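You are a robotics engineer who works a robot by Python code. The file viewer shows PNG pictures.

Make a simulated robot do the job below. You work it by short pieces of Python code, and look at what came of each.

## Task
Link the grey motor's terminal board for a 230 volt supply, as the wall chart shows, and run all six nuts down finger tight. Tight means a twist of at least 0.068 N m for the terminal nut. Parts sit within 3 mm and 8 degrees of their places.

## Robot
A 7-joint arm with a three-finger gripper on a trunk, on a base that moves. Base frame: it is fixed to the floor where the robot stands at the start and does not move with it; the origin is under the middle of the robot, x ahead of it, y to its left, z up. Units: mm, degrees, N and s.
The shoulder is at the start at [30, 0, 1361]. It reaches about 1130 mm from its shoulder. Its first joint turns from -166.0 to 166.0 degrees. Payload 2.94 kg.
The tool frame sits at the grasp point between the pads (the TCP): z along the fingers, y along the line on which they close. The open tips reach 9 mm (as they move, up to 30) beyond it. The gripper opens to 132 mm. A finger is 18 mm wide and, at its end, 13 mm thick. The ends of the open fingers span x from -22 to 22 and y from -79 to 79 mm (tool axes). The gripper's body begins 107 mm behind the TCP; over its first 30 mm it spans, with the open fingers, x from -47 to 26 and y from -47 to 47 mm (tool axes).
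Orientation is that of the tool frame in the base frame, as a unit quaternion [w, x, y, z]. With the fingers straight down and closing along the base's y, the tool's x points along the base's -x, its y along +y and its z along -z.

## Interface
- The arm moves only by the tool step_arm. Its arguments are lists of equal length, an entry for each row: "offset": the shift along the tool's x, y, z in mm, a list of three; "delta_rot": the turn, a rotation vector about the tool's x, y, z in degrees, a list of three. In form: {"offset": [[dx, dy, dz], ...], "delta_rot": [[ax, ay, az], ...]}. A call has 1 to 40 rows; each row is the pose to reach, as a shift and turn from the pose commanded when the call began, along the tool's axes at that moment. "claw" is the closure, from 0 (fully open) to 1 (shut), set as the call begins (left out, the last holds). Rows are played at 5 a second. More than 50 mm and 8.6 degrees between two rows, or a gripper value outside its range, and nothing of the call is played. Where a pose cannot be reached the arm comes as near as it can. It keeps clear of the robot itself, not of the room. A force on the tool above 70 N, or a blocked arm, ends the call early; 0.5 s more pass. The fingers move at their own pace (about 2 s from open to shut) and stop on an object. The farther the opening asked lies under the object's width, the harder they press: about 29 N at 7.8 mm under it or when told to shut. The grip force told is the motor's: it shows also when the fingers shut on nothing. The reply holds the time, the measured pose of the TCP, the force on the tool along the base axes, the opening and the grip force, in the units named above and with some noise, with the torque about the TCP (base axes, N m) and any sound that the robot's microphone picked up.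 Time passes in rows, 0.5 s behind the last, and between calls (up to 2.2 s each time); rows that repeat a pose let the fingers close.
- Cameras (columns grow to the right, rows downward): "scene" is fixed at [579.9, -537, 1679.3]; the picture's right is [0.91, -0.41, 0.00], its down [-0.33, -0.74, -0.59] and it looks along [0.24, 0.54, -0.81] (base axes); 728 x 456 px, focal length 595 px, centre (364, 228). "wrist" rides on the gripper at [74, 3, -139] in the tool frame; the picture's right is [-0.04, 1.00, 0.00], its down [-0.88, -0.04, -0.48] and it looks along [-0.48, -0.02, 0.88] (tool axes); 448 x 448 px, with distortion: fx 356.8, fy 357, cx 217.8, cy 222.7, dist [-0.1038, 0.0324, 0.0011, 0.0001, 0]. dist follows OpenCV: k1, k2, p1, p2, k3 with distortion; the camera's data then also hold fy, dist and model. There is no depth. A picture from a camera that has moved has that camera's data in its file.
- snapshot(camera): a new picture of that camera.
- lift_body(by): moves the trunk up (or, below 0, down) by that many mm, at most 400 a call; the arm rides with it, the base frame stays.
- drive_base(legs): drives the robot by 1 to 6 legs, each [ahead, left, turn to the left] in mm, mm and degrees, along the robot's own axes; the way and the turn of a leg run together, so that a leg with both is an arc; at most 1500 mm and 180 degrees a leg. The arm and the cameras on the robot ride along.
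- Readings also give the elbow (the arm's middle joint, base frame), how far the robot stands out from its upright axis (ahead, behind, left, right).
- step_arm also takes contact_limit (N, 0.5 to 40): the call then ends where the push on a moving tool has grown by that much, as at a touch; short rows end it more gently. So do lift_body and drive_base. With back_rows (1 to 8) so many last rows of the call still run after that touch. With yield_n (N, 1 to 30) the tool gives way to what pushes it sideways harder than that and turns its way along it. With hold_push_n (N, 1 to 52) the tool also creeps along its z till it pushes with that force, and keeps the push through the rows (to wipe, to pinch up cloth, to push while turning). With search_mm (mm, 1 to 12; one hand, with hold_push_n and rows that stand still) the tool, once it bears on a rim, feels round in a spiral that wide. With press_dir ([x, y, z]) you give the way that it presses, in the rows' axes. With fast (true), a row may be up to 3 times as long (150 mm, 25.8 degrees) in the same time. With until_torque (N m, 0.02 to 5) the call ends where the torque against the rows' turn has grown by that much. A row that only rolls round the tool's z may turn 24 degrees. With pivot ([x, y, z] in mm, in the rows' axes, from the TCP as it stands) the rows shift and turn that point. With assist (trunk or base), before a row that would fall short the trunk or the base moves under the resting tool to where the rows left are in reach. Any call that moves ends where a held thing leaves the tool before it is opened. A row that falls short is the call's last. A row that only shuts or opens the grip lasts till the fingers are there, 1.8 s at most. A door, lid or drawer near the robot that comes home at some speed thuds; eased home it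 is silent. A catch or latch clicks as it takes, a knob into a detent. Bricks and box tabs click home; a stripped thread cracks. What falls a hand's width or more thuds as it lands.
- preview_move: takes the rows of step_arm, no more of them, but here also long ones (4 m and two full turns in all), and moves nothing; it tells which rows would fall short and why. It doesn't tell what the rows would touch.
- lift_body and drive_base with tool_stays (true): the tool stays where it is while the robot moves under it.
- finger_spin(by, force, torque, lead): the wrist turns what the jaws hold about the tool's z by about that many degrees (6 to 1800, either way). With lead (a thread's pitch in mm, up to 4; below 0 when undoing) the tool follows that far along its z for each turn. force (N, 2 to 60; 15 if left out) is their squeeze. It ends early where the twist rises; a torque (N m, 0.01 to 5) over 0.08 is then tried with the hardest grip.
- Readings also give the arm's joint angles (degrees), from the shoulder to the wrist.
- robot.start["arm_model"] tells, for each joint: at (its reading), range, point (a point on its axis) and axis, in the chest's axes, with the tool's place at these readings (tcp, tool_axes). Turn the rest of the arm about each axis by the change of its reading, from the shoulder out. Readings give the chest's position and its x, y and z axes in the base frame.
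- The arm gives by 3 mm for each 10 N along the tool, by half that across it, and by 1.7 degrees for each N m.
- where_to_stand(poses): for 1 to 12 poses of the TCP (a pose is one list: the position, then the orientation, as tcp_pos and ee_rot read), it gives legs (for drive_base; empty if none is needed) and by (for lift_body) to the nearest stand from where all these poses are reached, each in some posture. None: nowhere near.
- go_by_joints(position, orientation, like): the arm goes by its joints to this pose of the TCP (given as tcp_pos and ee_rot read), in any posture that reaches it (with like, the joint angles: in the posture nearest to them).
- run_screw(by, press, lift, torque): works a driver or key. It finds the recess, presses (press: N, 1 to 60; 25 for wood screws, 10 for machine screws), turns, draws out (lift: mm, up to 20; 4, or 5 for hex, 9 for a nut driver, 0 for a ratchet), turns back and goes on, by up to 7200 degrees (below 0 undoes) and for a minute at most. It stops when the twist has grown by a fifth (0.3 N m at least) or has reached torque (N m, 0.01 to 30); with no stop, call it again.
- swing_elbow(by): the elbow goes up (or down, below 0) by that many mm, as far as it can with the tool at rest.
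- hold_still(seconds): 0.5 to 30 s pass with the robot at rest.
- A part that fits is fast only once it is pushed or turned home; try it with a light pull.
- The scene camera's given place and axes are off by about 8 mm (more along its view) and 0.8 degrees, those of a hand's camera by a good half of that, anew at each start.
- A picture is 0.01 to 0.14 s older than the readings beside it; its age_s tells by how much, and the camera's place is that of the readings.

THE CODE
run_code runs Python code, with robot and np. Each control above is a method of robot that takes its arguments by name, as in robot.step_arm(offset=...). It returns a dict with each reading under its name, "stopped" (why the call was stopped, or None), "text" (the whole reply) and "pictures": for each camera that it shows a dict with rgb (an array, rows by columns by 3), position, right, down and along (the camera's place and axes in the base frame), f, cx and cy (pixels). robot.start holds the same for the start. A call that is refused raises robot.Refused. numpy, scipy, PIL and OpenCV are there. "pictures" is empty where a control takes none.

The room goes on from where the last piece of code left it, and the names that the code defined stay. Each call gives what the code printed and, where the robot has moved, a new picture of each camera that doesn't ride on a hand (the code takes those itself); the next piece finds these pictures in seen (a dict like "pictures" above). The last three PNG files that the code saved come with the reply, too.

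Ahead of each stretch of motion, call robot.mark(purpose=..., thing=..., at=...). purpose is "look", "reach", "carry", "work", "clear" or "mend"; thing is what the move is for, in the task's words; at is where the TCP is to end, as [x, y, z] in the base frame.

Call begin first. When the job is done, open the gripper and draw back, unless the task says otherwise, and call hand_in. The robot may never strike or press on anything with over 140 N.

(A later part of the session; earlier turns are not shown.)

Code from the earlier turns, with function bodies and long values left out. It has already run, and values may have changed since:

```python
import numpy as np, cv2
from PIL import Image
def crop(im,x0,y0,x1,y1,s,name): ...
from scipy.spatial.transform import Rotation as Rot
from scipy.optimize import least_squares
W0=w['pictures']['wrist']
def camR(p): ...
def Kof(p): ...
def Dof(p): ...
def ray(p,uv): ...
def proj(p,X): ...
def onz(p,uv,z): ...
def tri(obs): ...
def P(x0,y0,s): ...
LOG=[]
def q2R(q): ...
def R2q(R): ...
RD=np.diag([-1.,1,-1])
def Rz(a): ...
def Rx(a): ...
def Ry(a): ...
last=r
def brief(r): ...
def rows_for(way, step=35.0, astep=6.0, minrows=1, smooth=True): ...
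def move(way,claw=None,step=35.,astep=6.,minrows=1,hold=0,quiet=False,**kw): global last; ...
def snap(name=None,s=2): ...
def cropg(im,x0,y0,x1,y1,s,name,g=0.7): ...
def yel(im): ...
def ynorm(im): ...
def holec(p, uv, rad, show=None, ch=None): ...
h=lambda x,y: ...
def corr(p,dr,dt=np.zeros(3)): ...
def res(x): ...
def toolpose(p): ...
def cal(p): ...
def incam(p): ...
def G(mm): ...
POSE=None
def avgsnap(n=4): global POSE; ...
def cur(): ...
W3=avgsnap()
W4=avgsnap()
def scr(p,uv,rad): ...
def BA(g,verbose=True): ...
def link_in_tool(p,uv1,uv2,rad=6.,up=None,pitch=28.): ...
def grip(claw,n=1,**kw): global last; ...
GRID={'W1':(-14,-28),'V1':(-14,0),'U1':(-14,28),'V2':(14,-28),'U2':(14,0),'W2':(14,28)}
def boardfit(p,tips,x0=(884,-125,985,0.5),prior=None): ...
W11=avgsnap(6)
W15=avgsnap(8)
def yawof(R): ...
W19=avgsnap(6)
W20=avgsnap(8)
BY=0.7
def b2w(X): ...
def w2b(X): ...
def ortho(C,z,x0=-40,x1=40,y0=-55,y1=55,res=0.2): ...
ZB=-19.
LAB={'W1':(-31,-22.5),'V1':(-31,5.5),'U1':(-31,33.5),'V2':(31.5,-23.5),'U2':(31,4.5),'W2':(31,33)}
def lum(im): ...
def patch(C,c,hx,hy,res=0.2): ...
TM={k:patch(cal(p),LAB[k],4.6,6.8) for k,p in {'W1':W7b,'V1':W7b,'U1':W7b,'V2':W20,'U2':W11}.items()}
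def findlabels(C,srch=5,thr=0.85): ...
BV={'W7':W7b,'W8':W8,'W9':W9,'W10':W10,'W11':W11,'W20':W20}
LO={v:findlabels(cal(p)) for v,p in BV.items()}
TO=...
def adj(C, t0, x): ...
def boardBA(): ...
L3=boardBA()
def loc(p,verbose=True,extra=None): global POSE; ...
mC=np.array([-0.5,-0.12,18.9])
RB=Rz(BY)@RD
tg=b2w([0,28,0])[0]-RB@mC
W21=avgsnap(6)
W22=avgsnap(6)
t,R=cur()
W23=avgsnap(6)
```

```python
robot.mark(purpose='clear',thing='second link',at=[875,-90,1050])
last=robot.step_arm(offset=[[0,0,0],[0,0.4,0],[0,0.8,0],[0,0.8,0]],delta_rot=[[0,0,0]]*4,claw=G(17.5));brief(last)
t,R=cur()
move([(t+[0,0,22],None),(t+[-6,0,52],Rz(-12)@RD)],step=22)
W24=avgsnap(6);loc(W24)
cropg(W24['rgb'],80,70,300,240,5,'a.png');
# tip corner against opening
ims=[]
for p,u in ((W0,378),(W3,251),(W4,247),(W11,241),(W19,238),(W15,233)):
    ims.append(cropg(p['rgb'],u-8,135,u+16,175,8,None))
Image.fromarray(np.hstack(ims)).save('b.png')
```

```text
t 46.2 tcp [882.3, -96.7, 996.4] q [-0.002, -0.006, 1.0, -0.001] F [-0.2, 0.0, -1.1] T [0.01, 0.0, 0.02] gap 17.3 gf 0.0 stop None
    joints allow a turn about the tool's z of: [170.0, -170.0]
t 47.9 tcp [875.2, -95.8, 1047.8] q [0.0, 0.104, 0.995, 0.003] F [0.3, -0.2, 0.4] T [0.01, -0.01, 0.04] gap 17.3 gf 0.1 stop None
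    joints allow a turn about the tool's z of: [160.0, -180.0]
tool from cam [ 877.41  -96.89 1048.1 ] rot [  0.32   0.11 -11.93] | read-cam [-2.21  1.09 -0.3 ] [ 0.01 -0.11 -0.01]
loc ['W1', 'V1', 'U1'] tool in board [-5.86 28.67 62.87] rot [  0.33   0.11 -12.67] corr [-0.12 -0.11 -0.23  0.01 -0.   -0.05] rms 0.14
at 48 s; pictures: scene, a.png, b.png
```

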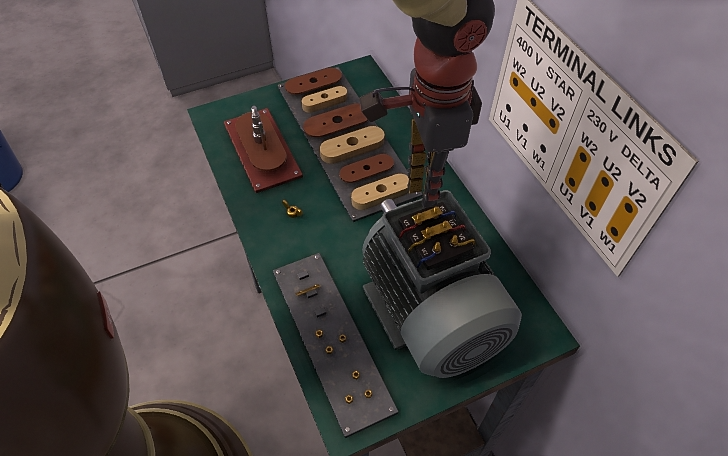

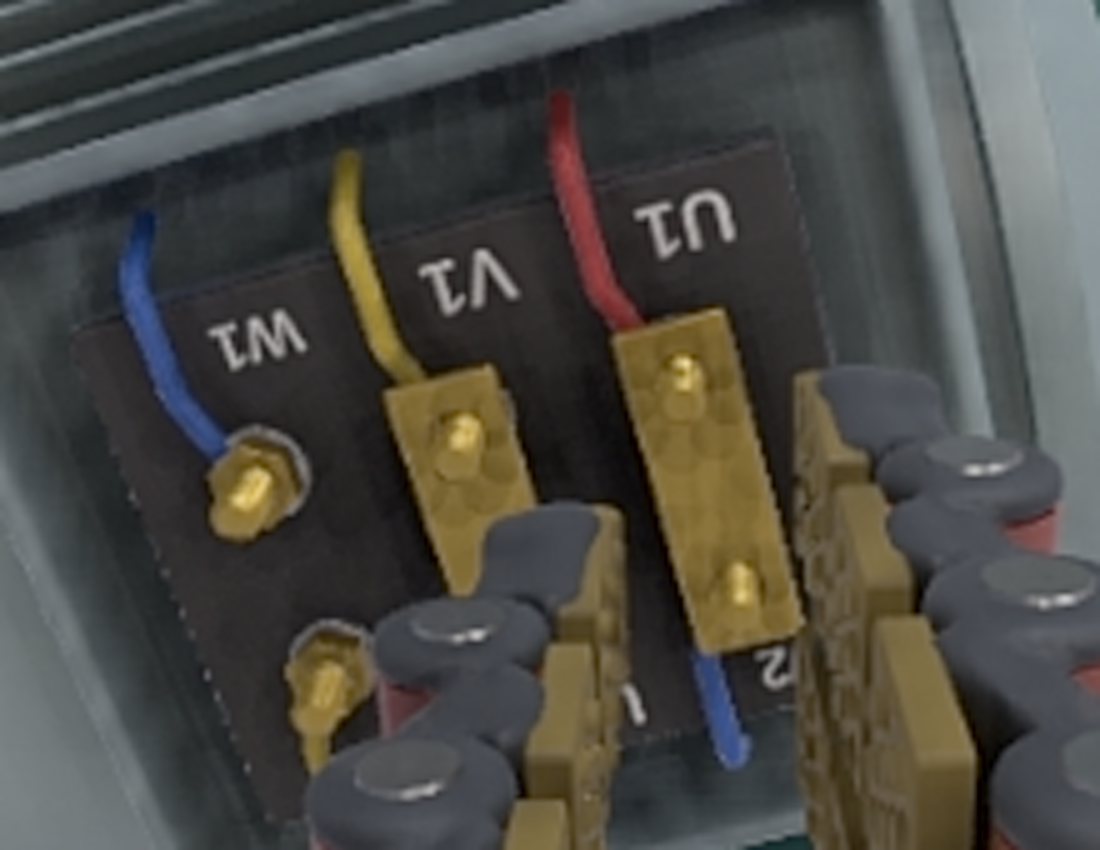

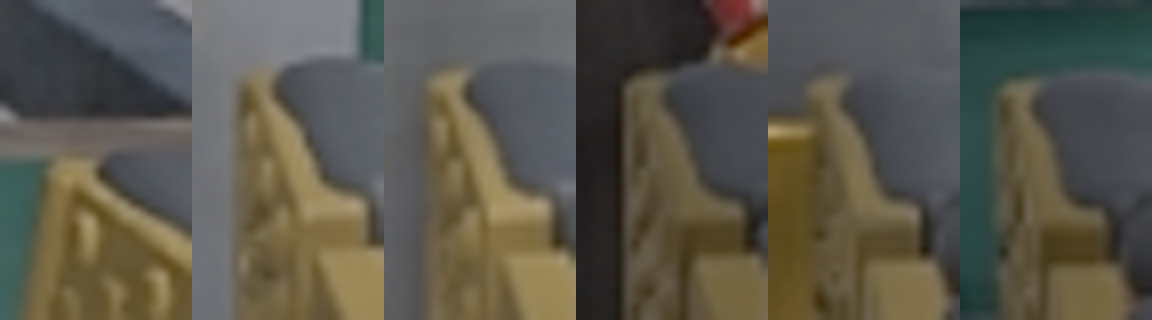

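```python
cT=incam(W3)
for g,u,xy in ((132,378,(50,162)),(26.5,251,(48,73)),(22.4,247,(46,73)),(17.1,241,(49,77)),(14.3,238,(40,83)),(8.5,233,(40,86))):
    o,d=ray(cT,P(u-8,135,8)(*xy)); print(g,o+d*(22-o[0])/d[0])
RE=Rz(-89.3)@RD
robot.mark(purpose='reach',thing='third link, leaning on its block',at=[703.2,-41,801])
move([([800,-70,1045],Rz(-40)@RD),([720,-44,965],Rz(-80)@RD),([703.2,-41,880],RE),([703.2,-41,826],RE)],claw=G(56),step=34,astep=6.3)
W25=avgsnap(8)
cropg(W25['rgb'],110,90,330,260,5,'a.png');
```

```text
132 [22.   66.48  5.99]
26.5 [22.   13.28 26.08]
22.4 [22.   11.28 26.26]
17.1 [22.    8.59 25.68]
14.3 [22.    6.6  24.63]
8.5 [22.    4.24 24.25]
t 52.4 tcp [701.4, -39.0, 826.2] q [0.003, 0.701, 0.713, -0.002] F [-0.1, -0.1, -0.5] T [-0.04, 0.0, 0.02] gap 56.2 gf 0.1 stop None
    joints allow a turn about the tool's z of: [70.0, -360.0]
tool from cam [701.9 -40.9 826.4] rot [ -0.13  -0.24 -89.15] | read-cam [-0.5  1.9 -0.2] [-0.17 -0.01  0.12]
at 52 s; pictures: scene, a.png
```

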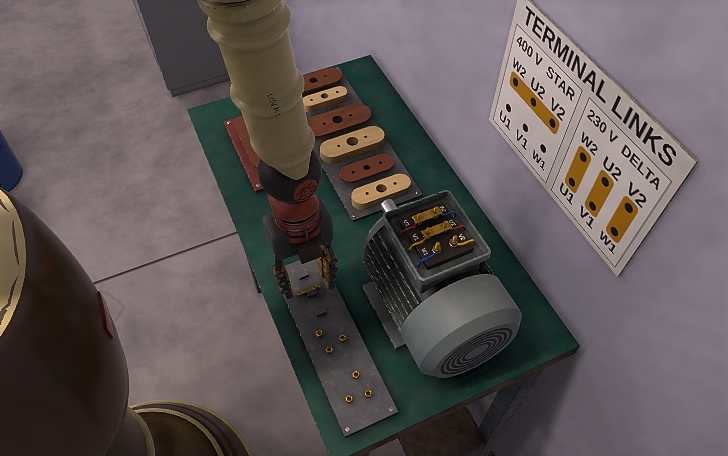

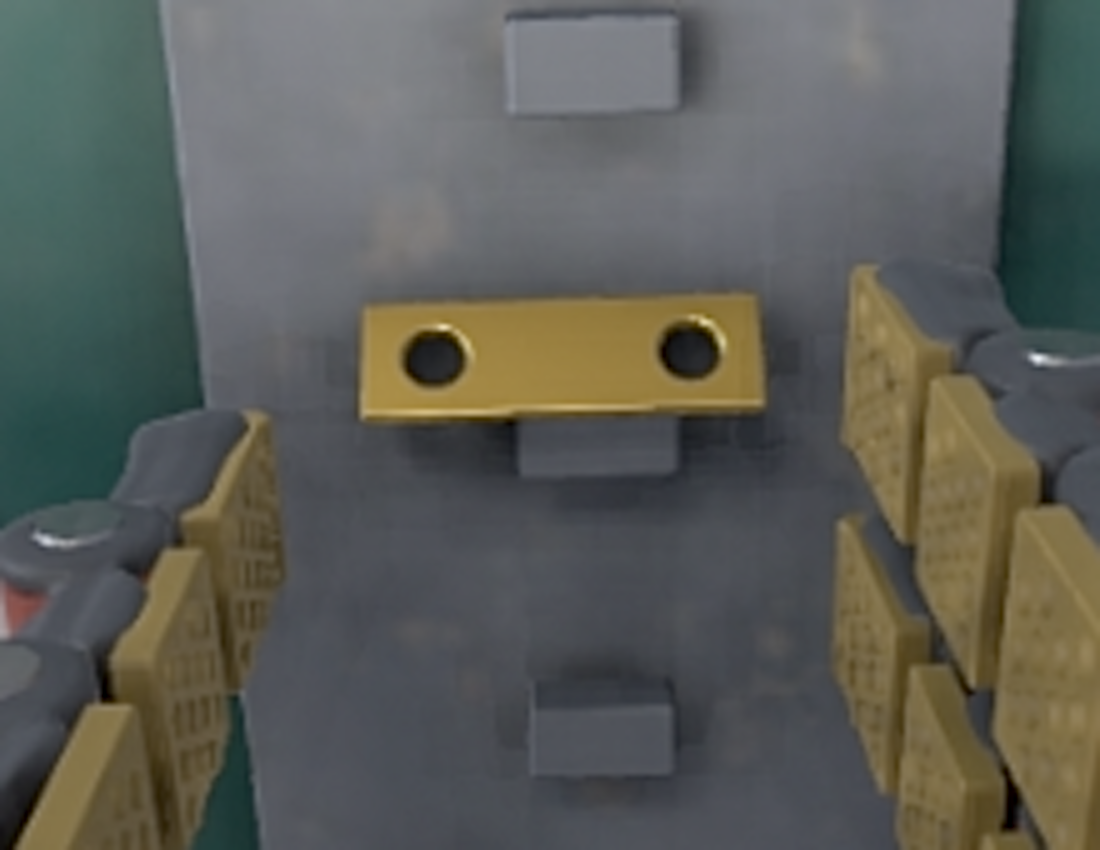

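```python
c=P(110,90,5)
def linkfit(C,holes,corners,x0):
    # link frame: a along length, b across, n normal ; x=(centre, rotvec deg)
    H=np.array([[-14,0,0],[14,0,0.]]); K=np.array([[-22,7,1],[22,7,1],[-22,-7,1],[22,-7,1.]])
    def res(x):
        Rl=Rot.from_rotvec(np.radians(x[3:])).as_matrix()
        r=[(proj(C,x[:3]+H@Rl.T)-np.array(holes)).ravel()/0.15]
        if corners is not None: r.append((proj(C,x[:3]+K@Rl.T)-np.array(corners)).ravel()/0.4)
        return np.concatenate(r)
    s=least_squares(res,x0);print('link',s.x,'rms %.2f'%np.sqrt(np.mean(s.fun**2)));return s.x
hs=[holec(W25,c(436,358),6.2)[0],holec(W25,c(690,351),6.2)[0]]
C=cal(W25)
xl=linkfit(C,hs,[c(365,307),c(756,294),c(361,413),c(766,405)],[703,-33,779,-45,0,0])
t,R=cur();print('in tool',R.T@(xl[:3]-t))
for nm,uvs in {'A':((506,17),(680,14),(507,115),(680,110)),'C':((531,708),(675,706),(531,776),(673,773)),'B':((519,477),(679,473))}.items():
    Q=np.array([onz(C,c(*u),780.3) for u in uvs]);print(nm,Q.mean(0),Q[:,:2].ravel())
```

```text
link [702.3  -35.24 777.   -50.9   -1.1    0.69] rms 0.94
in tool [ 5.86  0.43 49.38]
A [705.88  -3.16 780.3 ] [697.19   1.63 714.54   1.69 697.06  -8.1  714.71  -7.84]
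C [706.84 -82.92 780.3 ] [698.26 -78.12 715.53 -78.13 698.08 -87.77 715.49 -87.63]
B [706.41 -48.07 780.3 ] [697.45 -48.17 715.37 -47.96]
at 52 s; pictures: none, as the robot has not moved
```

```python
t,R=cur()
RE=Rz(-89.4)@RD
Lc=np.array([702.3,-34.8,778.6])
tg=Lc-RE@np.array([8.7,0,22.8]);print(tg)
move([(tg+[0,0,10],RE),(tg,RE)],claw=G(52),step=6,contact_limit=3)
W26=avgsnap(8)
cropg(W26['rgb'],130,110,310,250,6,'a.png');
```

```text
[702.39 -43.5  801.4 ]
t 53.9 tcp [702.4, -43.2, 800.0] q [0.001, 0.704, 0.71, 0.0] F [-0.8, 0.2, -0.7] T [-0.04, -0.03, 0.04] gap 52.2 gf 0.0 stop None
    joints allow a turn about the tool's z of: [240.0, -360.0]
tool from cam [700.92 -45.73 800.49] rot [  0.13  -0.01 -89.61] | read-cam [ 1.48  2.53 -0.49] [-0.16  0.    0.09]
at 54 s; pictures: scene, a.png
```

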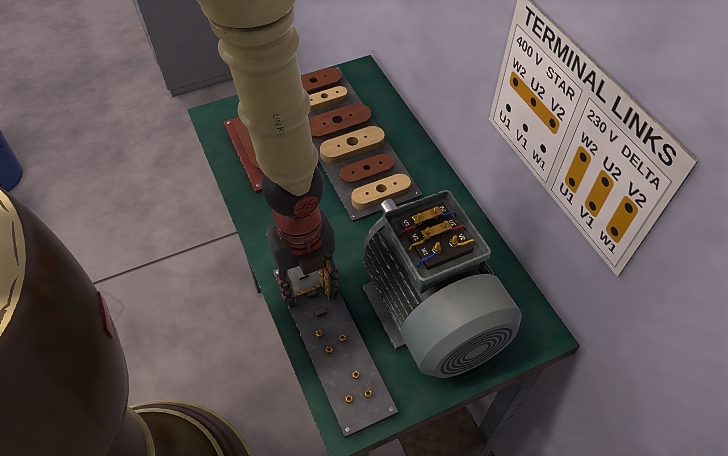

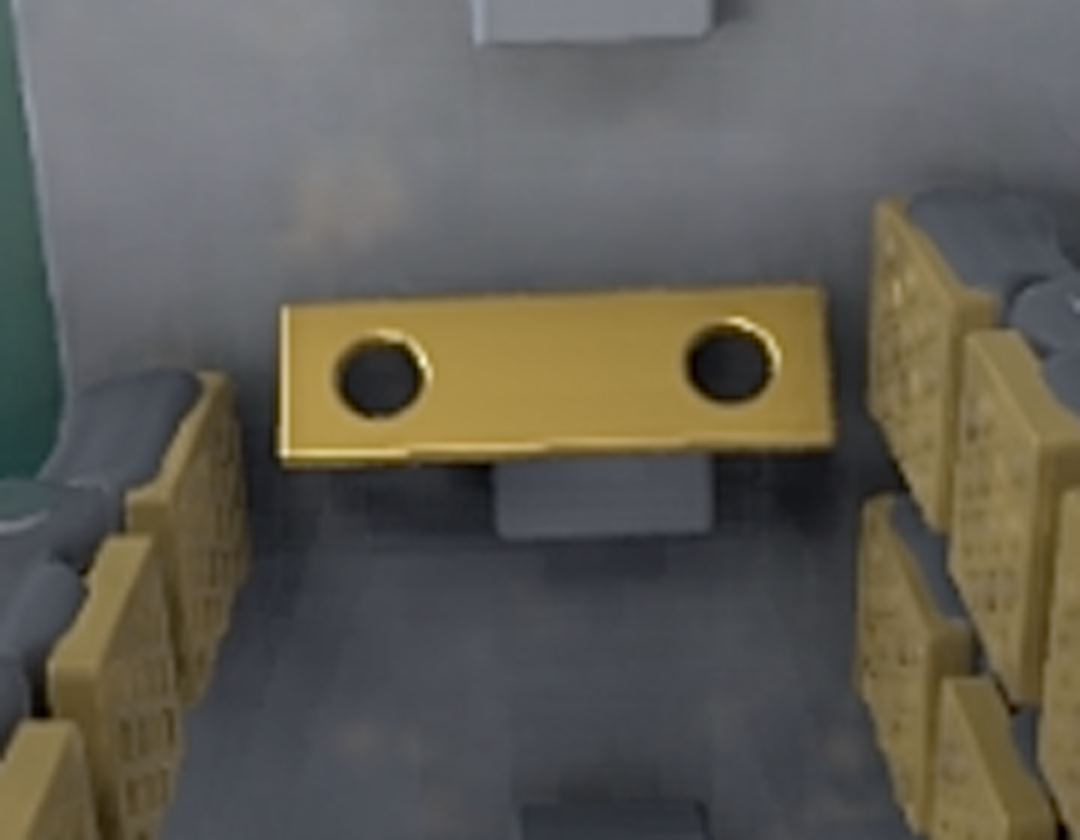

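```python
c=P(130,110,6)
hs=[holec(W26,c(381,378),7)[0],holec(W26,c(730,366),7)[0]]
C=cal(W26)
xl=linkfit(C,hs,[c(282,305),c(826,286),c(280,456),c(835,439)],[703,-33,779,-45,0,0])
t,R=cur();print('in tool',R.T@(xl[:3]-t))
cT=incam(W26)
for nm,xy,xx in (('fing',(876,203),22),('fing in',(869,413),4),('thumb',(229,375),9),('thumb far',(248,562),-9),('far fing',(864,502),-4)):
    o,d=ray(cT,c(*xy)); print(nm,o+d*(xx-o[0])/d[0], onz(cT,c(*xy),26.3))
for z in (19,20,21,22): print(z,onz(cT,c(497,538),z),onz(cT,c(713,532),z))
```

```text
link [701.12 -36.41 777.35 -49.65  -2.16   0.62] rms 0.93
in tool [ 9.29  0.23 23.16]
fing [22.   26.   25.46] [21.75 26.13 26.3 ]
fing in [ 4.   26.28 26.14] [ 3.94 26.3  26.3 ]
thumb [  9.   -26.25  25.95] [  8.87 -26.3   26.3 ]
thumb far [ -9.   -26.58  28.12] [ -8.14 -26.29  26.3 ]
far fing [-4.   26.18 26.05] [-4.11 26.22 26.3 ]
19 [-3.16 -4.66 19.  ] [-3.15 12.88 19.  ]
20 [-3.62 -4.69 20.  ] [-3.61 12.96 20.  ]
21 [-4.09 -4.72 21.  ] [-4.08 13.04 21.  ]
22 [-4.55 -4.75 22.  ] [-4.54 13.13 22.  ]
at 54 s; pictures: none, as the robot has not moved
```

```python
grip(G(40.3))
W27=avgsnap(6)
cropg(W27['rgb'],130,110,310,250,6,'a.png');
```

```text
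t 54.9 tcp [701.7, -42.1, 800.9] q [0.0, 0.704, 0.71, -0.001] F [-0.9, 0.4, 2.3] T [-0.01, 0.0, 0.04] gap 43.7 gf 11.7 stop None
    mean force: [-0.23, 0.06, 0.05] | joints allow a turn about the tool's z of: [240.0, -360.0]
tool from cam [701.89 -43.5  802.58] rot [  0.14   0.   -89.63] | read-cam [-0.19  1.4  -1.68] [-0.17  0.16  0.11]
at 55 s; pictures: scene, a.png
```

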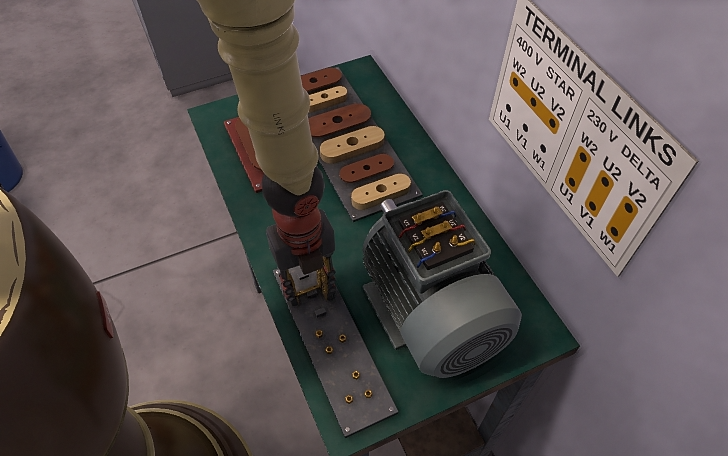

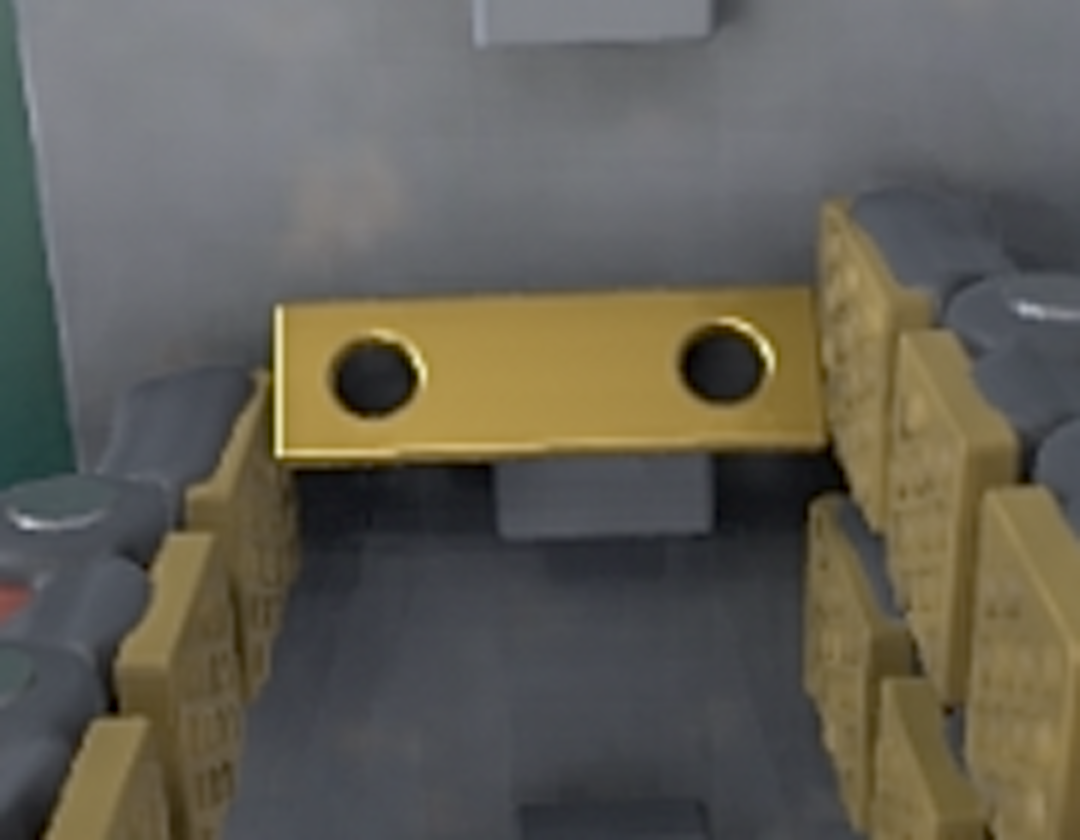

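```python
robot.mark(purpose='work',thing='third link, level it on its block',at=[706,-53,801])
off=[[-1.0,1,-3.5],[-2.8,2.5,-6.5],[-5.0,4.1,-8],[-6.2,4.1,-6.6],[-7.7,4.1,-4.8],[-8.5,4.1,-3.6],[-9.2,4.1,-2.3],[-9.6,4.1,-1.0],[-9.9,4.1,0.2],[-9.9,4.1,0.9]]
last=robot.step_arm(offset=off,delta_rot=[[0,0,0]]*len(off),contact_limit=12);brief(last)
W28=avgsnap(6)
cropg(W28['rgb'],130,110,310,250,6,'a.png');
```

```text
t 57.4 tcp [706.9, -52.9, 800.6] q [0.0, 0.704, 0.71, 0.001] F [0.2, 2.2, 3.2] T [0.07, 0.0, -0.03] gap 43.7 gf 11.2 stop None
    joints allow a turn about the tool's z of: [240.0, -360.0]
tool from cam [707.24 -55.03 801.89] rot [  0.23  -0.11 -89.61] | read-cam [-0.34  2.13 -1.29] [0.   0.14 0.1 ]
at 57 s; pictures: scene, a.png
```

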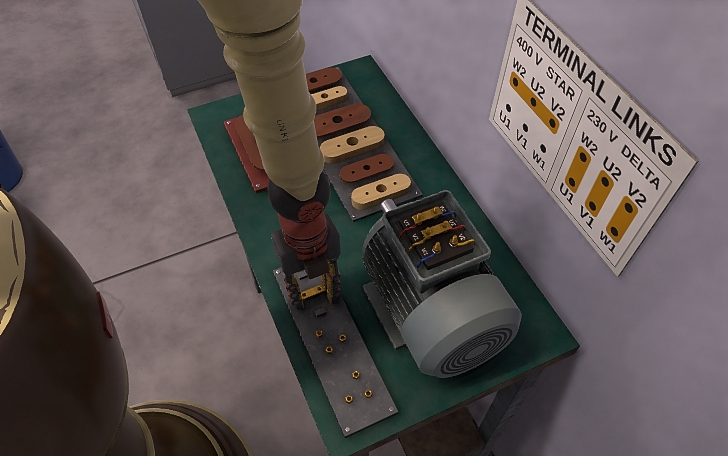

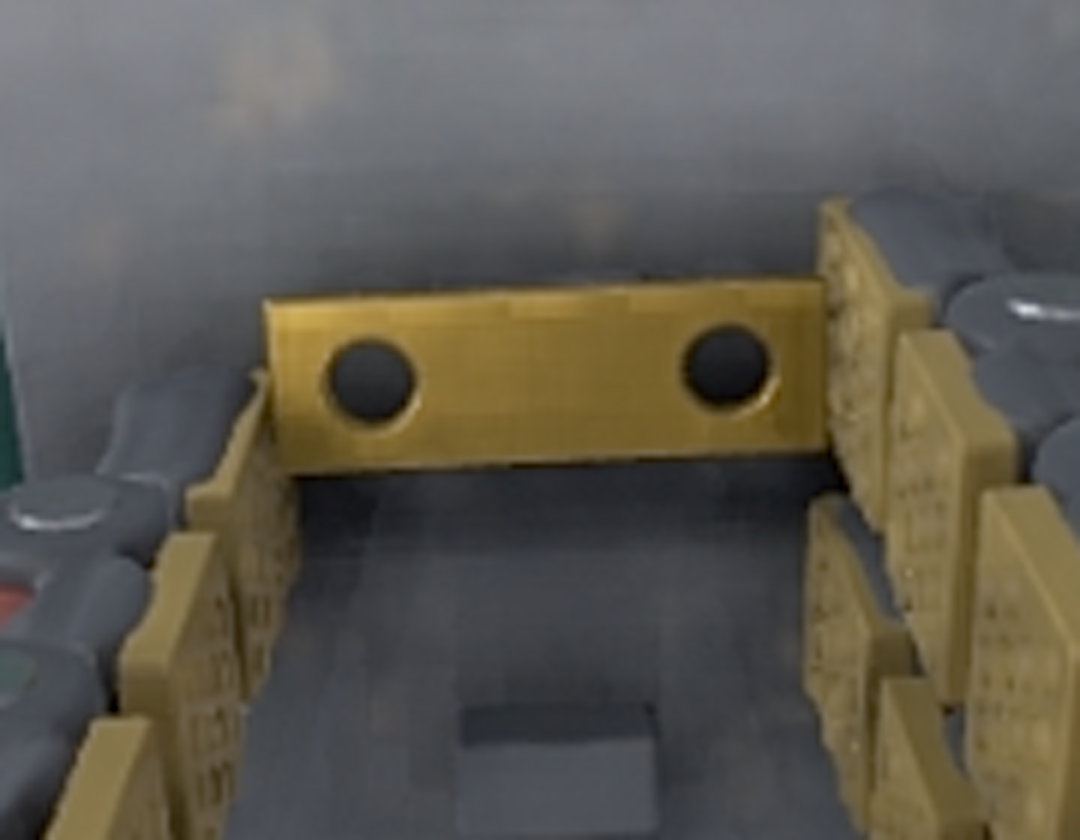

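```python
c=P(130,110,6)
hs=[holec(W28,c(372,381),7)[0],holec(W28,c(727,366),7)[0]]
C=cal(W28)
xl=linkfit(C,hs,[c(265,304),c(824,282),c(285,476),c(828,451)],[706,-44,781,-5,0,0])
t,R=cur();print('in tool',R.T@(xl[:3]-t))
cT=incam(W28)
for z in (19,20,21): print(z,onz(cT,c(459,743),z),onz(cT,c(658,739),z))
for z in (26,27,28,29): print('foot',z,onz(cT,c(462,706),z),onz(cT,c(652,702),z))
cropg(seen['scene']['rgb'],275,255,345,325,13,'b.png');
cropg(W28['rgb'],160,140,290,290,7,'a.png');
```

```text
link [706.99 -44.74 781.36  -2.72  -4.4    2.65] rms 1.15
in tool [10.26 -0.25 20.54]
19 [-22.35  -8.64  19.  ] [-22.47   8.38  19.  ]
20 [-22.93  -8.69  20.  ] [-23.06   8.43  20.  ]
21 [-23.52  -8.75  21.  ] [-23.65   8.49  21.  ]
foot 26 [-22.67  -8.58  26.  ] [-22.78   8.22  26.  ]
foot 27 [-23.23  -8.64  27.  ] [-23.34   8.27  27.  ]
foot 28 [-23.8   -8.69  28.  ] [-23.91   8.32  28.  ]
foot 29 [-24.36  -8.74  29.  ] [-24.47   8.37  29.  ]
at 57 s; pictures: b.png, a.png
```

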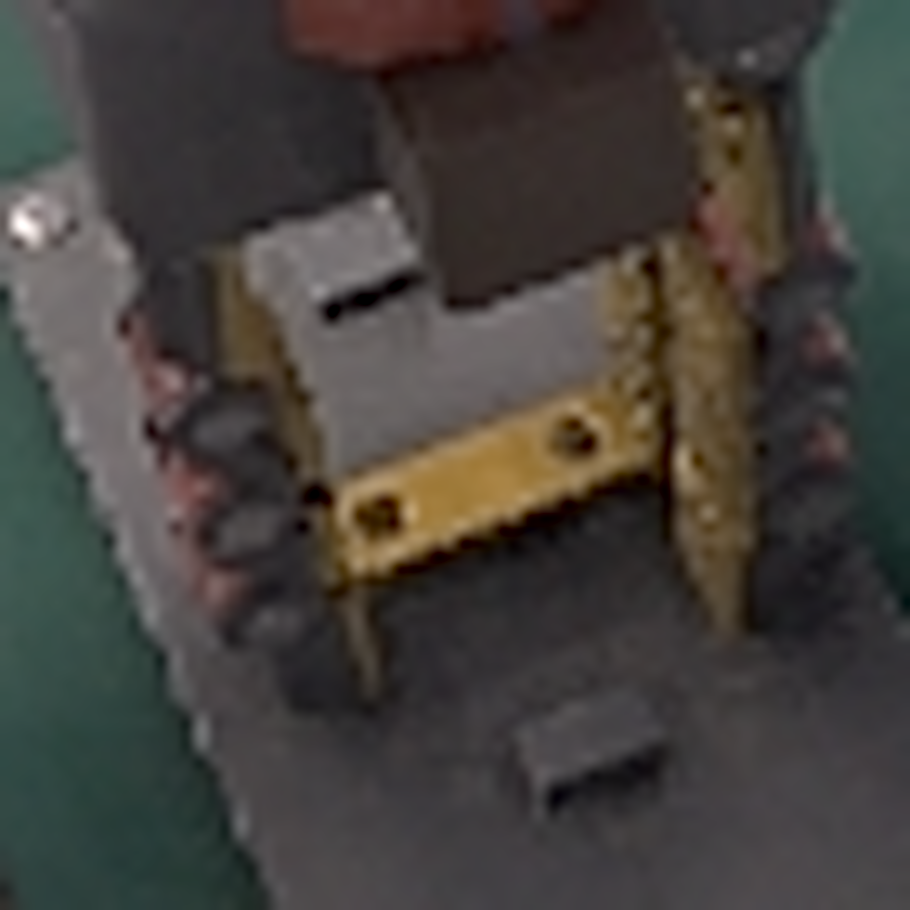

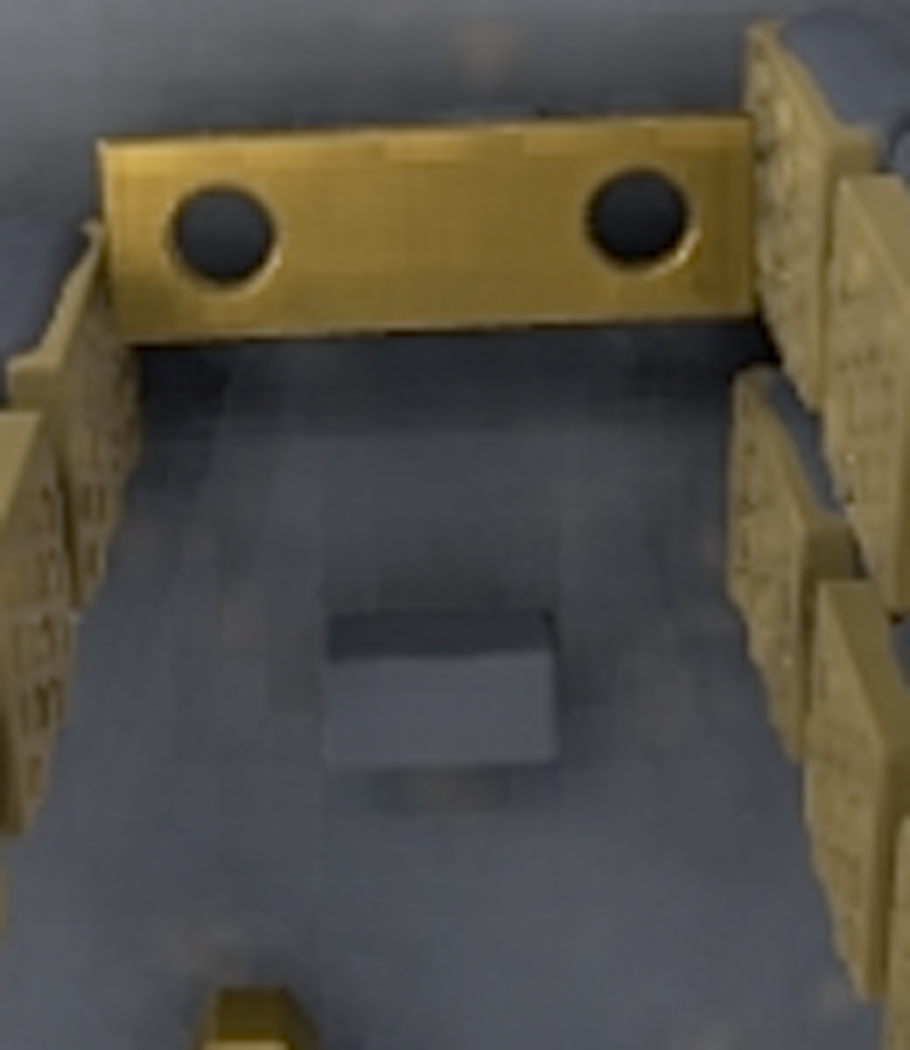

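```python
robot.mark(purpose='carry',thing='third link onto studs W1 and V2',at=[884,-164,1000])
t,R=cur()
move([(t+[0,0,18],None)],claw=G(38.3),step=6)
W29=avgsnap(6)
hs=[holec(W29,hs[0],7)[0],holec(W29,hs[1],7)[0]];print(hs)
mB,yawB,_,_=link_in_tool(W29,hs[1],hs[0],7);print(mB,yawB)
assert 42.5<last['finger_gap']<45
RE=Rz(BY-90)@RD
t,R=cur()
tg=b2w([0,-28,0])[0]-RE@mB;print(tg)
move([(t+[3,-2,40],None),([745,-80,975],RE),([820,-135,1042],RE),(tg+[0,0,25],RE)],step=36)
W30=avgsnap(8);loc(W30)
hs=[holec(W30,hs[0],7)[0],holec(W30,hs[1],7)[0]];print(hs)
cropg(W30['rgb'],130,40,320,240,5,'a.png');
```

```text
t 58.6 tcp [706.9, -53.0, 816.9] q [-0.001, 0.704, 0.71, 0.0] F [-0.1, 0.1, -0.2] T [-0.01, 0.02, -0.03] gap 43.7 gf 16.3 stop None
    joints allow a turn about the tool's z of: [240.0, -260.0]
tool from cam [705.55 -55.12 817.4 ] rot [  0.05  -0.04 -89.61] | read-cam [ 1.35  2.12 -0.5 ] [0.08 0.14 0.1 ]
[array([191.27, 173.25]), array([250.43, 170.7 ])]
[10.42 -0.21 20.1 ] 89.11530949985712
[ 884.18 -164.02 1005.1 ]
t 61.7 tcp [885.7, -164.3, 1029.5] q [-0.001, 0.704, 0.71, 0.0] F [-0.9, -0.2, -0.3] T [-0.01, -0.02, -0.01] gap 43.7 gf 16.2 stop None
    joints allow a turn about the tool's z of: [90.0, -250.0]
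tool from cam [ 883.96 -165.36 1030.61] rot [  0.04   0.19 -89.63] | read-cam [ 1.74  1.06 -1.11] [-0.07 -0.01  0.11]
loc ['W1', 'V1', 'U1', 'V2', 'U2'] tool in board [  1.96 -38.23  45.85] rot [  0.15   0.14 -90.31] corr [ 1.97  1.56  0.25  0.04 -0.1   0.02] rms 0.99
[array([191.39, 173.27]), array([250.41, 170.73])]
at 62 s; pictures: scene, a.png
```

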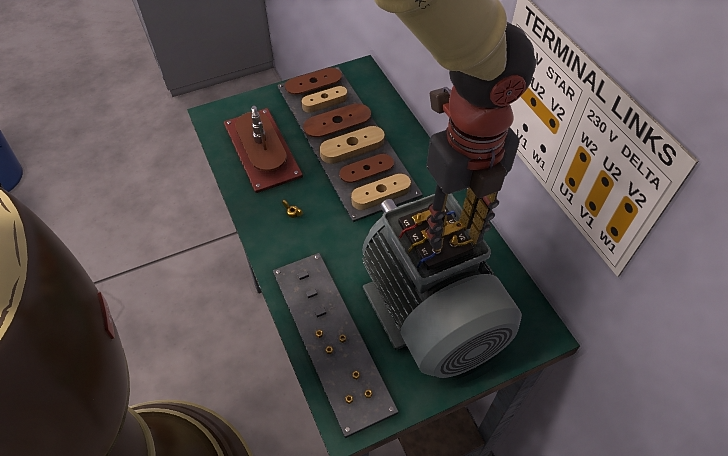

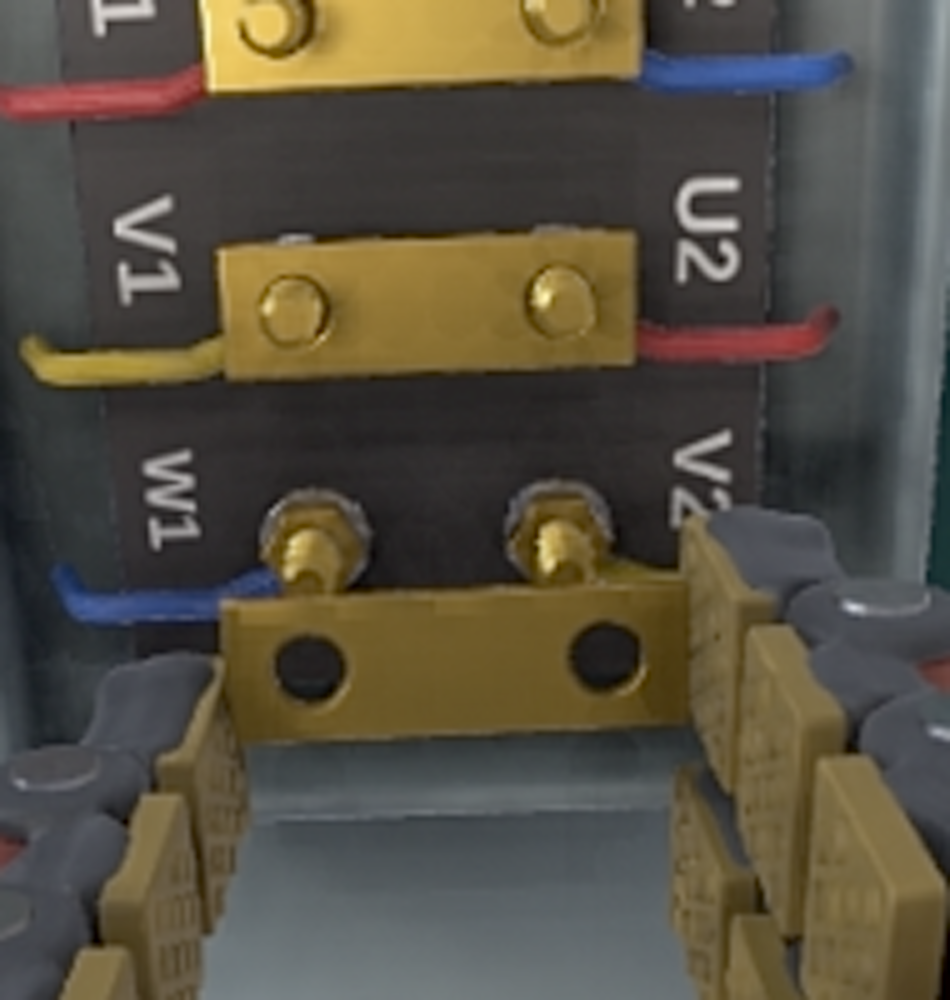

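```python
a=[cropg(W30['rgb'],x-12,y-12,x+12,y+12,12,None) for x,y in ((185,43),(242,41),(189,102),(242,100))]
b=[cropg(W30['rgb'],x-12,y-12,x+12,y+12,12,None) for x,y in ((192,151),(242,149),(191,173),(250,171))]
Image.fromarray(np.vstack([np.hstack(a),np.hstack(b)])).save('a.png')
print({k:proj(W30['C'],b2w([*g,0]))[0] for k,g in GRID.items()})
Image.fromarray(ortho(W30['C'],ZB,res=0.1)).save('b.png')
```

```text
{'W1': array([191.07, 156.61]), 'V1': array([187.33, 103.57]), 'U1': array([183.23,  43.92]), 'V2': array([243.1 , 154.81]), 'U2': array([242.8 , 101.52]), 'W2': array([242.34,  41.58])}
at 62 s; pictures: a.png, b.png
```

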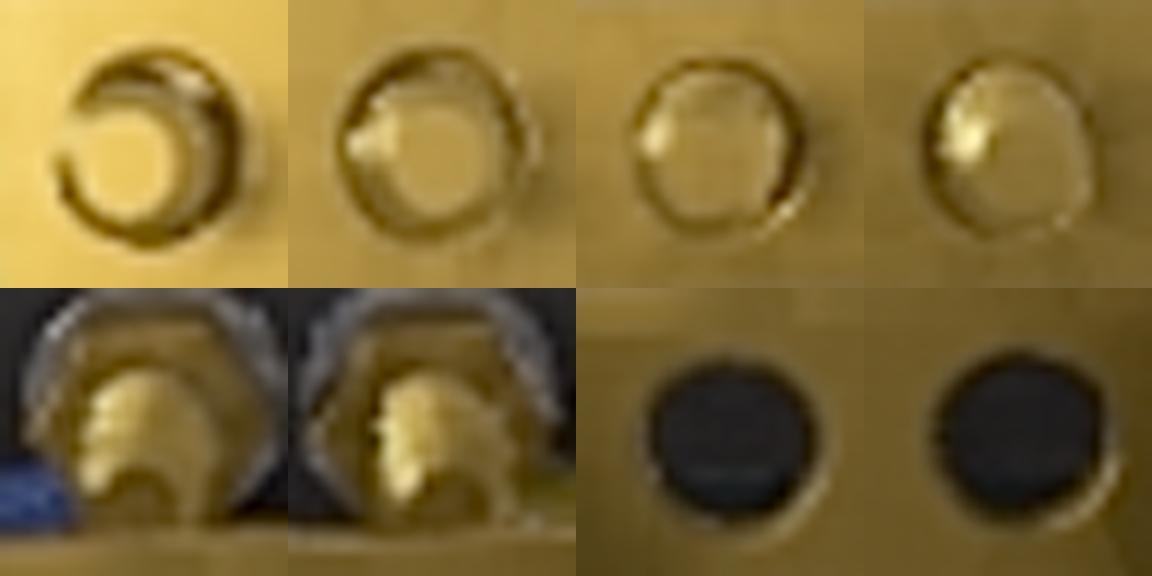

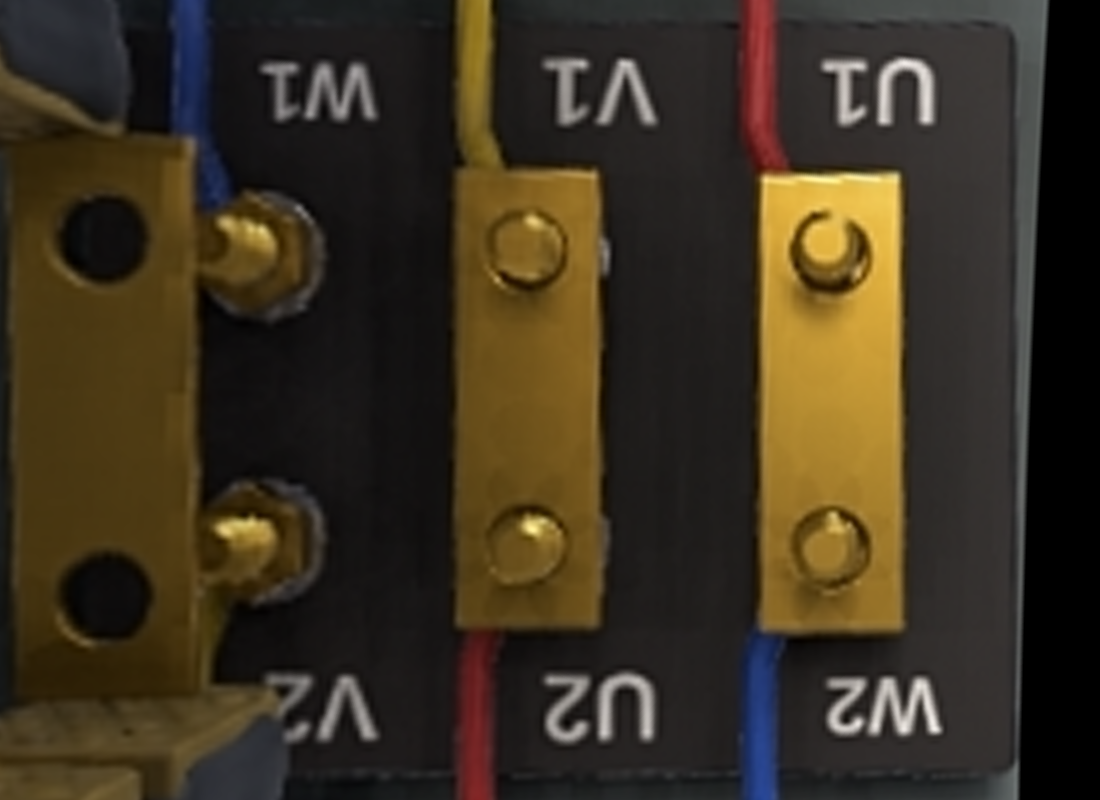

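```python
TM['W2']=patch(W30['C'],LAB['W2'],4.6,6.8)
for nm,p in (('W21',W21),('W23',W23),('W24',W24),('W30',W30)):
    BV[nm]=p
for v,p in BV.items(): LO[v]=findlabels(p.get('C',cal(p)))
del LO['W30']['V2']
TO['W30']={'U1':(182.96,44.04),'W2':(242.2,41.9),'W1':(190.96,156.8),'V2':(243.2,154.8)}
L3=boardBA();print(L3)
loc(W30)
mB=np.array([10.42,-0.21,20.1])
RE=Rz(BY-90-0.5)@RD
tg=b2w([0,-28,0])[0]-RE@mB
move([(tg+[0,0,4.0],RE)],step=12,contact_limit=4)
W31=avgsnap(6);loc(W31);print('target',w2b(tg))
cropg(W31['rgb'],160,110,290,210,8,'a.png');
```

```text
zb -17.825918511837973 rms 0.5061484596686737
W7 [ 0.58 -1.08 -0.47 -0.   -0.12  0.  ] [ 885.17 -124.7  1039.79] [ 883.9 -124.5 1039.9]
W8 [-0.62  0.33  0.24  0.03  0.06  0.02] [ 885.56 -124.78 1012.06] [ 883.7 -124.2 1011.3]
W9 [-0.42  0.12  0.07  0.    0.02 -0.1 ] [ 883.78 -125.99 1003.  ] [ 882.6 -124.5 1002.4]
W10 [ 1.15  0.24  0.4  -0.06  0.03 -0.09] [ 883.7  -125.92  997.  ] [ 883.2 -125.4  997.3]
W11 [-0.32  0.59  0.31  0.08 -0.02 -0.05] [ 876.07 -121.83 1047.15] [ 875.6 -121.3 1044.6]
W20 [-0.27  0.27 -0.2  -0.02  0.04  0.03] [ 882.23  -96.22 1032.21] [ 881.2  -95.2 1031.6]
W21 [ 0.24  1.09  0.83 -0.   -0.03  0.05] [ 883.82  -97.9  1007.42] [ 882.5  -98.6 1006. ]
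W23 [-0.42  0.28  0.83 -0.01 -0.06  0.02] [882.67 -97.47 996.97] [881.9 -97.6 995.5]
W24 [-0.11 -0.06 -0.13  0.01  0.   -0.09] [ 877.29  -96.95 1047.97] [ 875.2  -95.8 1047.8]
W30 [ 2.05  1.59  0.02  0.05 -0.06  0.01] [ 886.01 -163.77 1030.63] [ 885.7 -164.3 1029.5]
{'W1': array([-30.57, -23.41, -17.83]), 'V1': array([-30.59,   4.39, -17.83]), 'U1': array([-30.57,  32.18, -17.83]), 'V2': array([ 30.47, -22.85, -17.83]), 'U2': array([ 30.29,   5.2 , -17.83]), 'W2': array([ 30.84,  33.03, -17.83])}
loc ['W1', 'V1', 'U1', 'V2', 'U2', 'W2'] tool in board [  2.02 -38.17  45.74] rot [  0.12   0.14 -90.32] corr [ 2.02  1.62  0.13  0.01 -0.08  0.01] rms 0.70
t 63.0 tcp [883.0, -161.4, 1008.1] q [-0.001, 0.704, 0.71, 0.0] F [-0.2, 0.7, -0.2] T [0.02, 0.01, 0.01] gap 43.7 gf 16.5 stop None
    joints allow a turn about the tool's z of: [90.0, -250.0]
tool from cam [ 881.82 -162.68 1008.61] rot [  0.14   0.2  -89.69] | read-cam [ 1.18  1.28 -0.51] [-0.14  0.04  0.17]
loc ['W1', 'V1', 'U1', 'U2', 'W2'] tool in board [ -0.06 -37.36  24.23] rot [  0.19   0.21 -90.3 ] corr [ 2.08 -0.27  0.62  0.03 -0.03  0.09] rms 0.52
target [[  0.12 -38.42  20.1 ]]
at 63 s; pictures: scene, a.png
```

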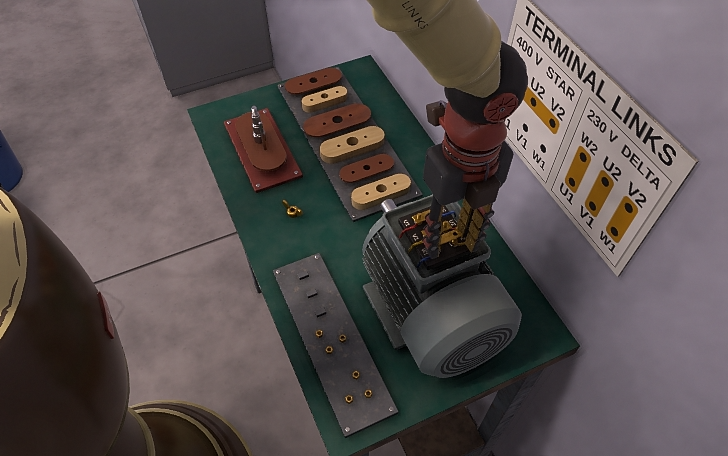

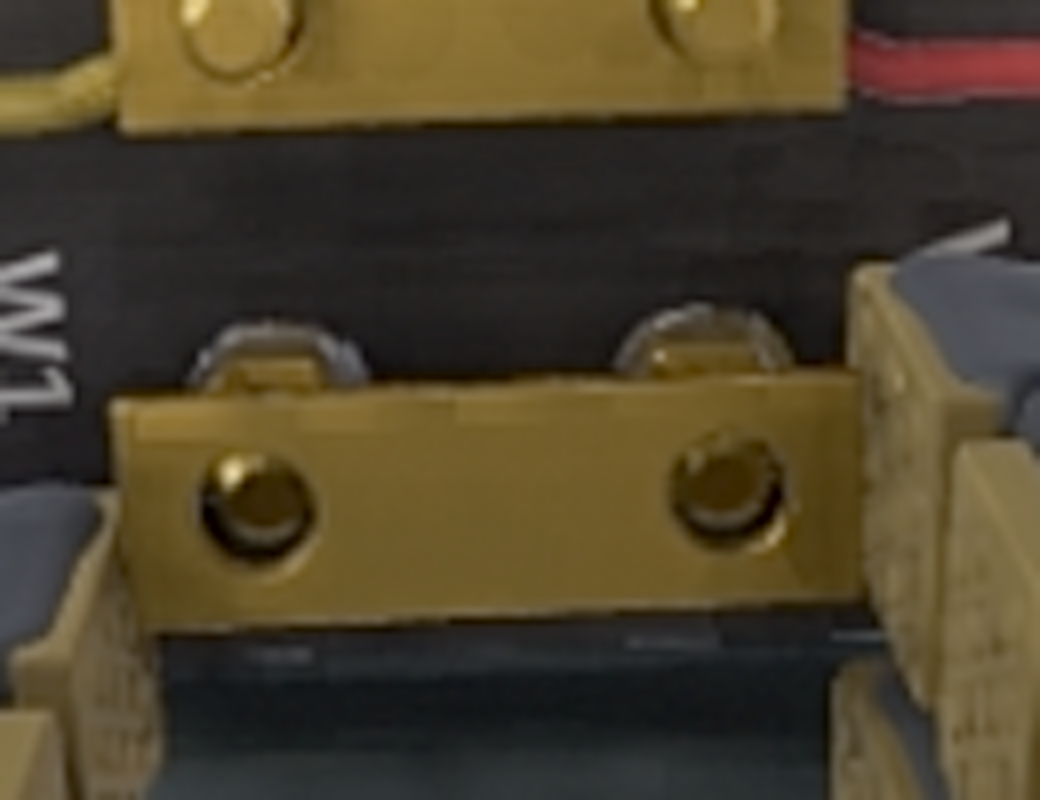

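```python
t,R=cur()
move([(tg+[0,0.1,2.2],None),(tg+[0,0.1,-10.5],None)],step=2.0,contact_limit=3.0)
W32=avgsnap(6);loc(W32)
cropg(W32['rgb'],160,110,290,210,8,'a.png');
```

```text
t 64.5 tcp [884.4, -164.4, 1005.0] q [-0.001, 0.704, 0.71, 0.0] F [-0.2, 0.1, 0.1] T [0.04, 0.0, 0.01] gap 43.7 gf 16.8 stop stopped in row 5: the force on the tool changed by as much as was asked; the commanded pose now lies on the row's line, as far along as the tool got
    joints allow a turn about the tool's z of: [90.0, -250.0] | stopped in row 5: the force on the tool changed by as much as was asked; the commanded pose now lies on the row's line, as far along as the tool got
tool from cam [ 883.81 -166.12 1004.78] rot [  0.13   0.12 -89.7 ] | read-cam [0.59 1.72 0.22] [-0.08  0.09  0.19]
loc ['W1', 'V1', 'U1', 'U2', 'W2'] tool in board [  0.62 -38.94  20.41] rot [  0.18   0.15 -90.31] corr [ 0.79  1.59  0.62  0.05 -0.01  0.09] rms 0.48
at 65 s; pictures: scene, a.png
```

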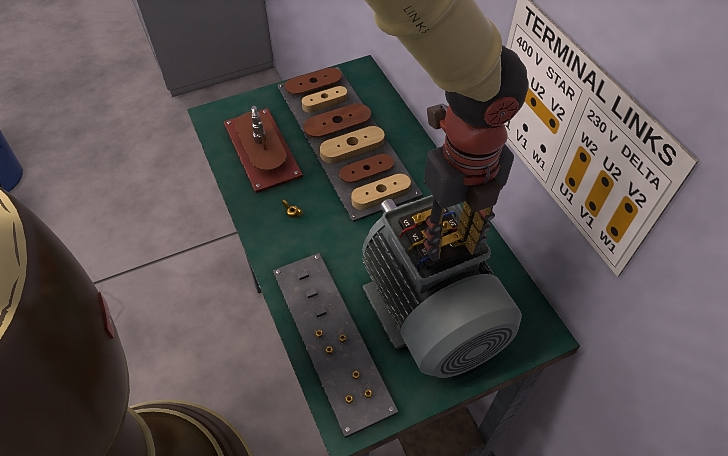

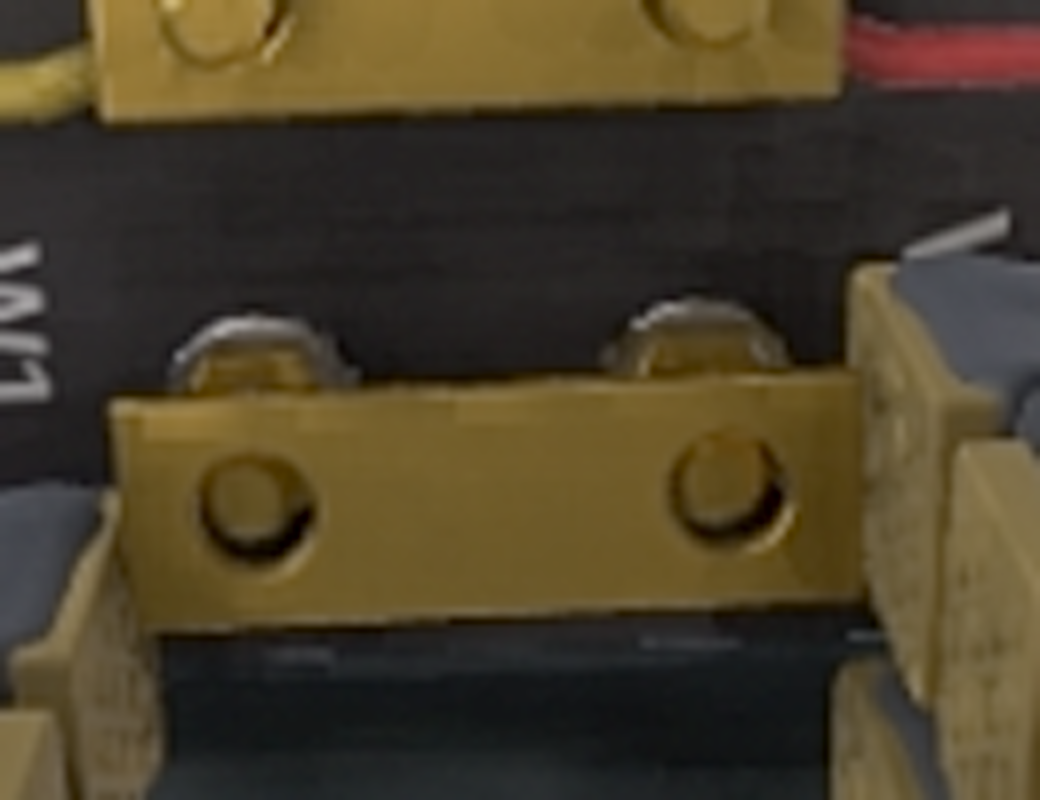

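```python
t,R=cur()
move([(t+[-0.5,0.5,-0.3],None),(t+[-0.5,0.5,-10.5],None)],step=1.6,contact_limit=4.0)
W33=avgsnap(6);loc(W33)
cropg(W33['rgb'],160,110,290,210,8,'a.png');
```

```text
t 66.8 tcp [882.7, -164.3, 994.6] q [-0.001, 0.704, 0.71, 0.0] F [-0.4, 0.4, 0.3] T [-0.03, 0.03, 0.02] gap 43.7 gf 16.7 stop None
    joints allow a turn about the tool's z of: [90.0, -250.0]
tool from cam [ 882.59 -164.54  993.54] rot [  0.13   0.05 -89.5 ] | read-cam [0.11 0.24 1.06] [-0.04  0.13 -0.02]
loc ['W1', 'V1', 'U1', 'U2', 'W2'] tool in board [  0.64 -38.45  10.14] rot [  0.2    0.08 -90.28] corr [ 2.02  0.5   1.59  0.06 -0.02 -0.08] rms 0.72
at 67 s; pictures: scene, a.png
```

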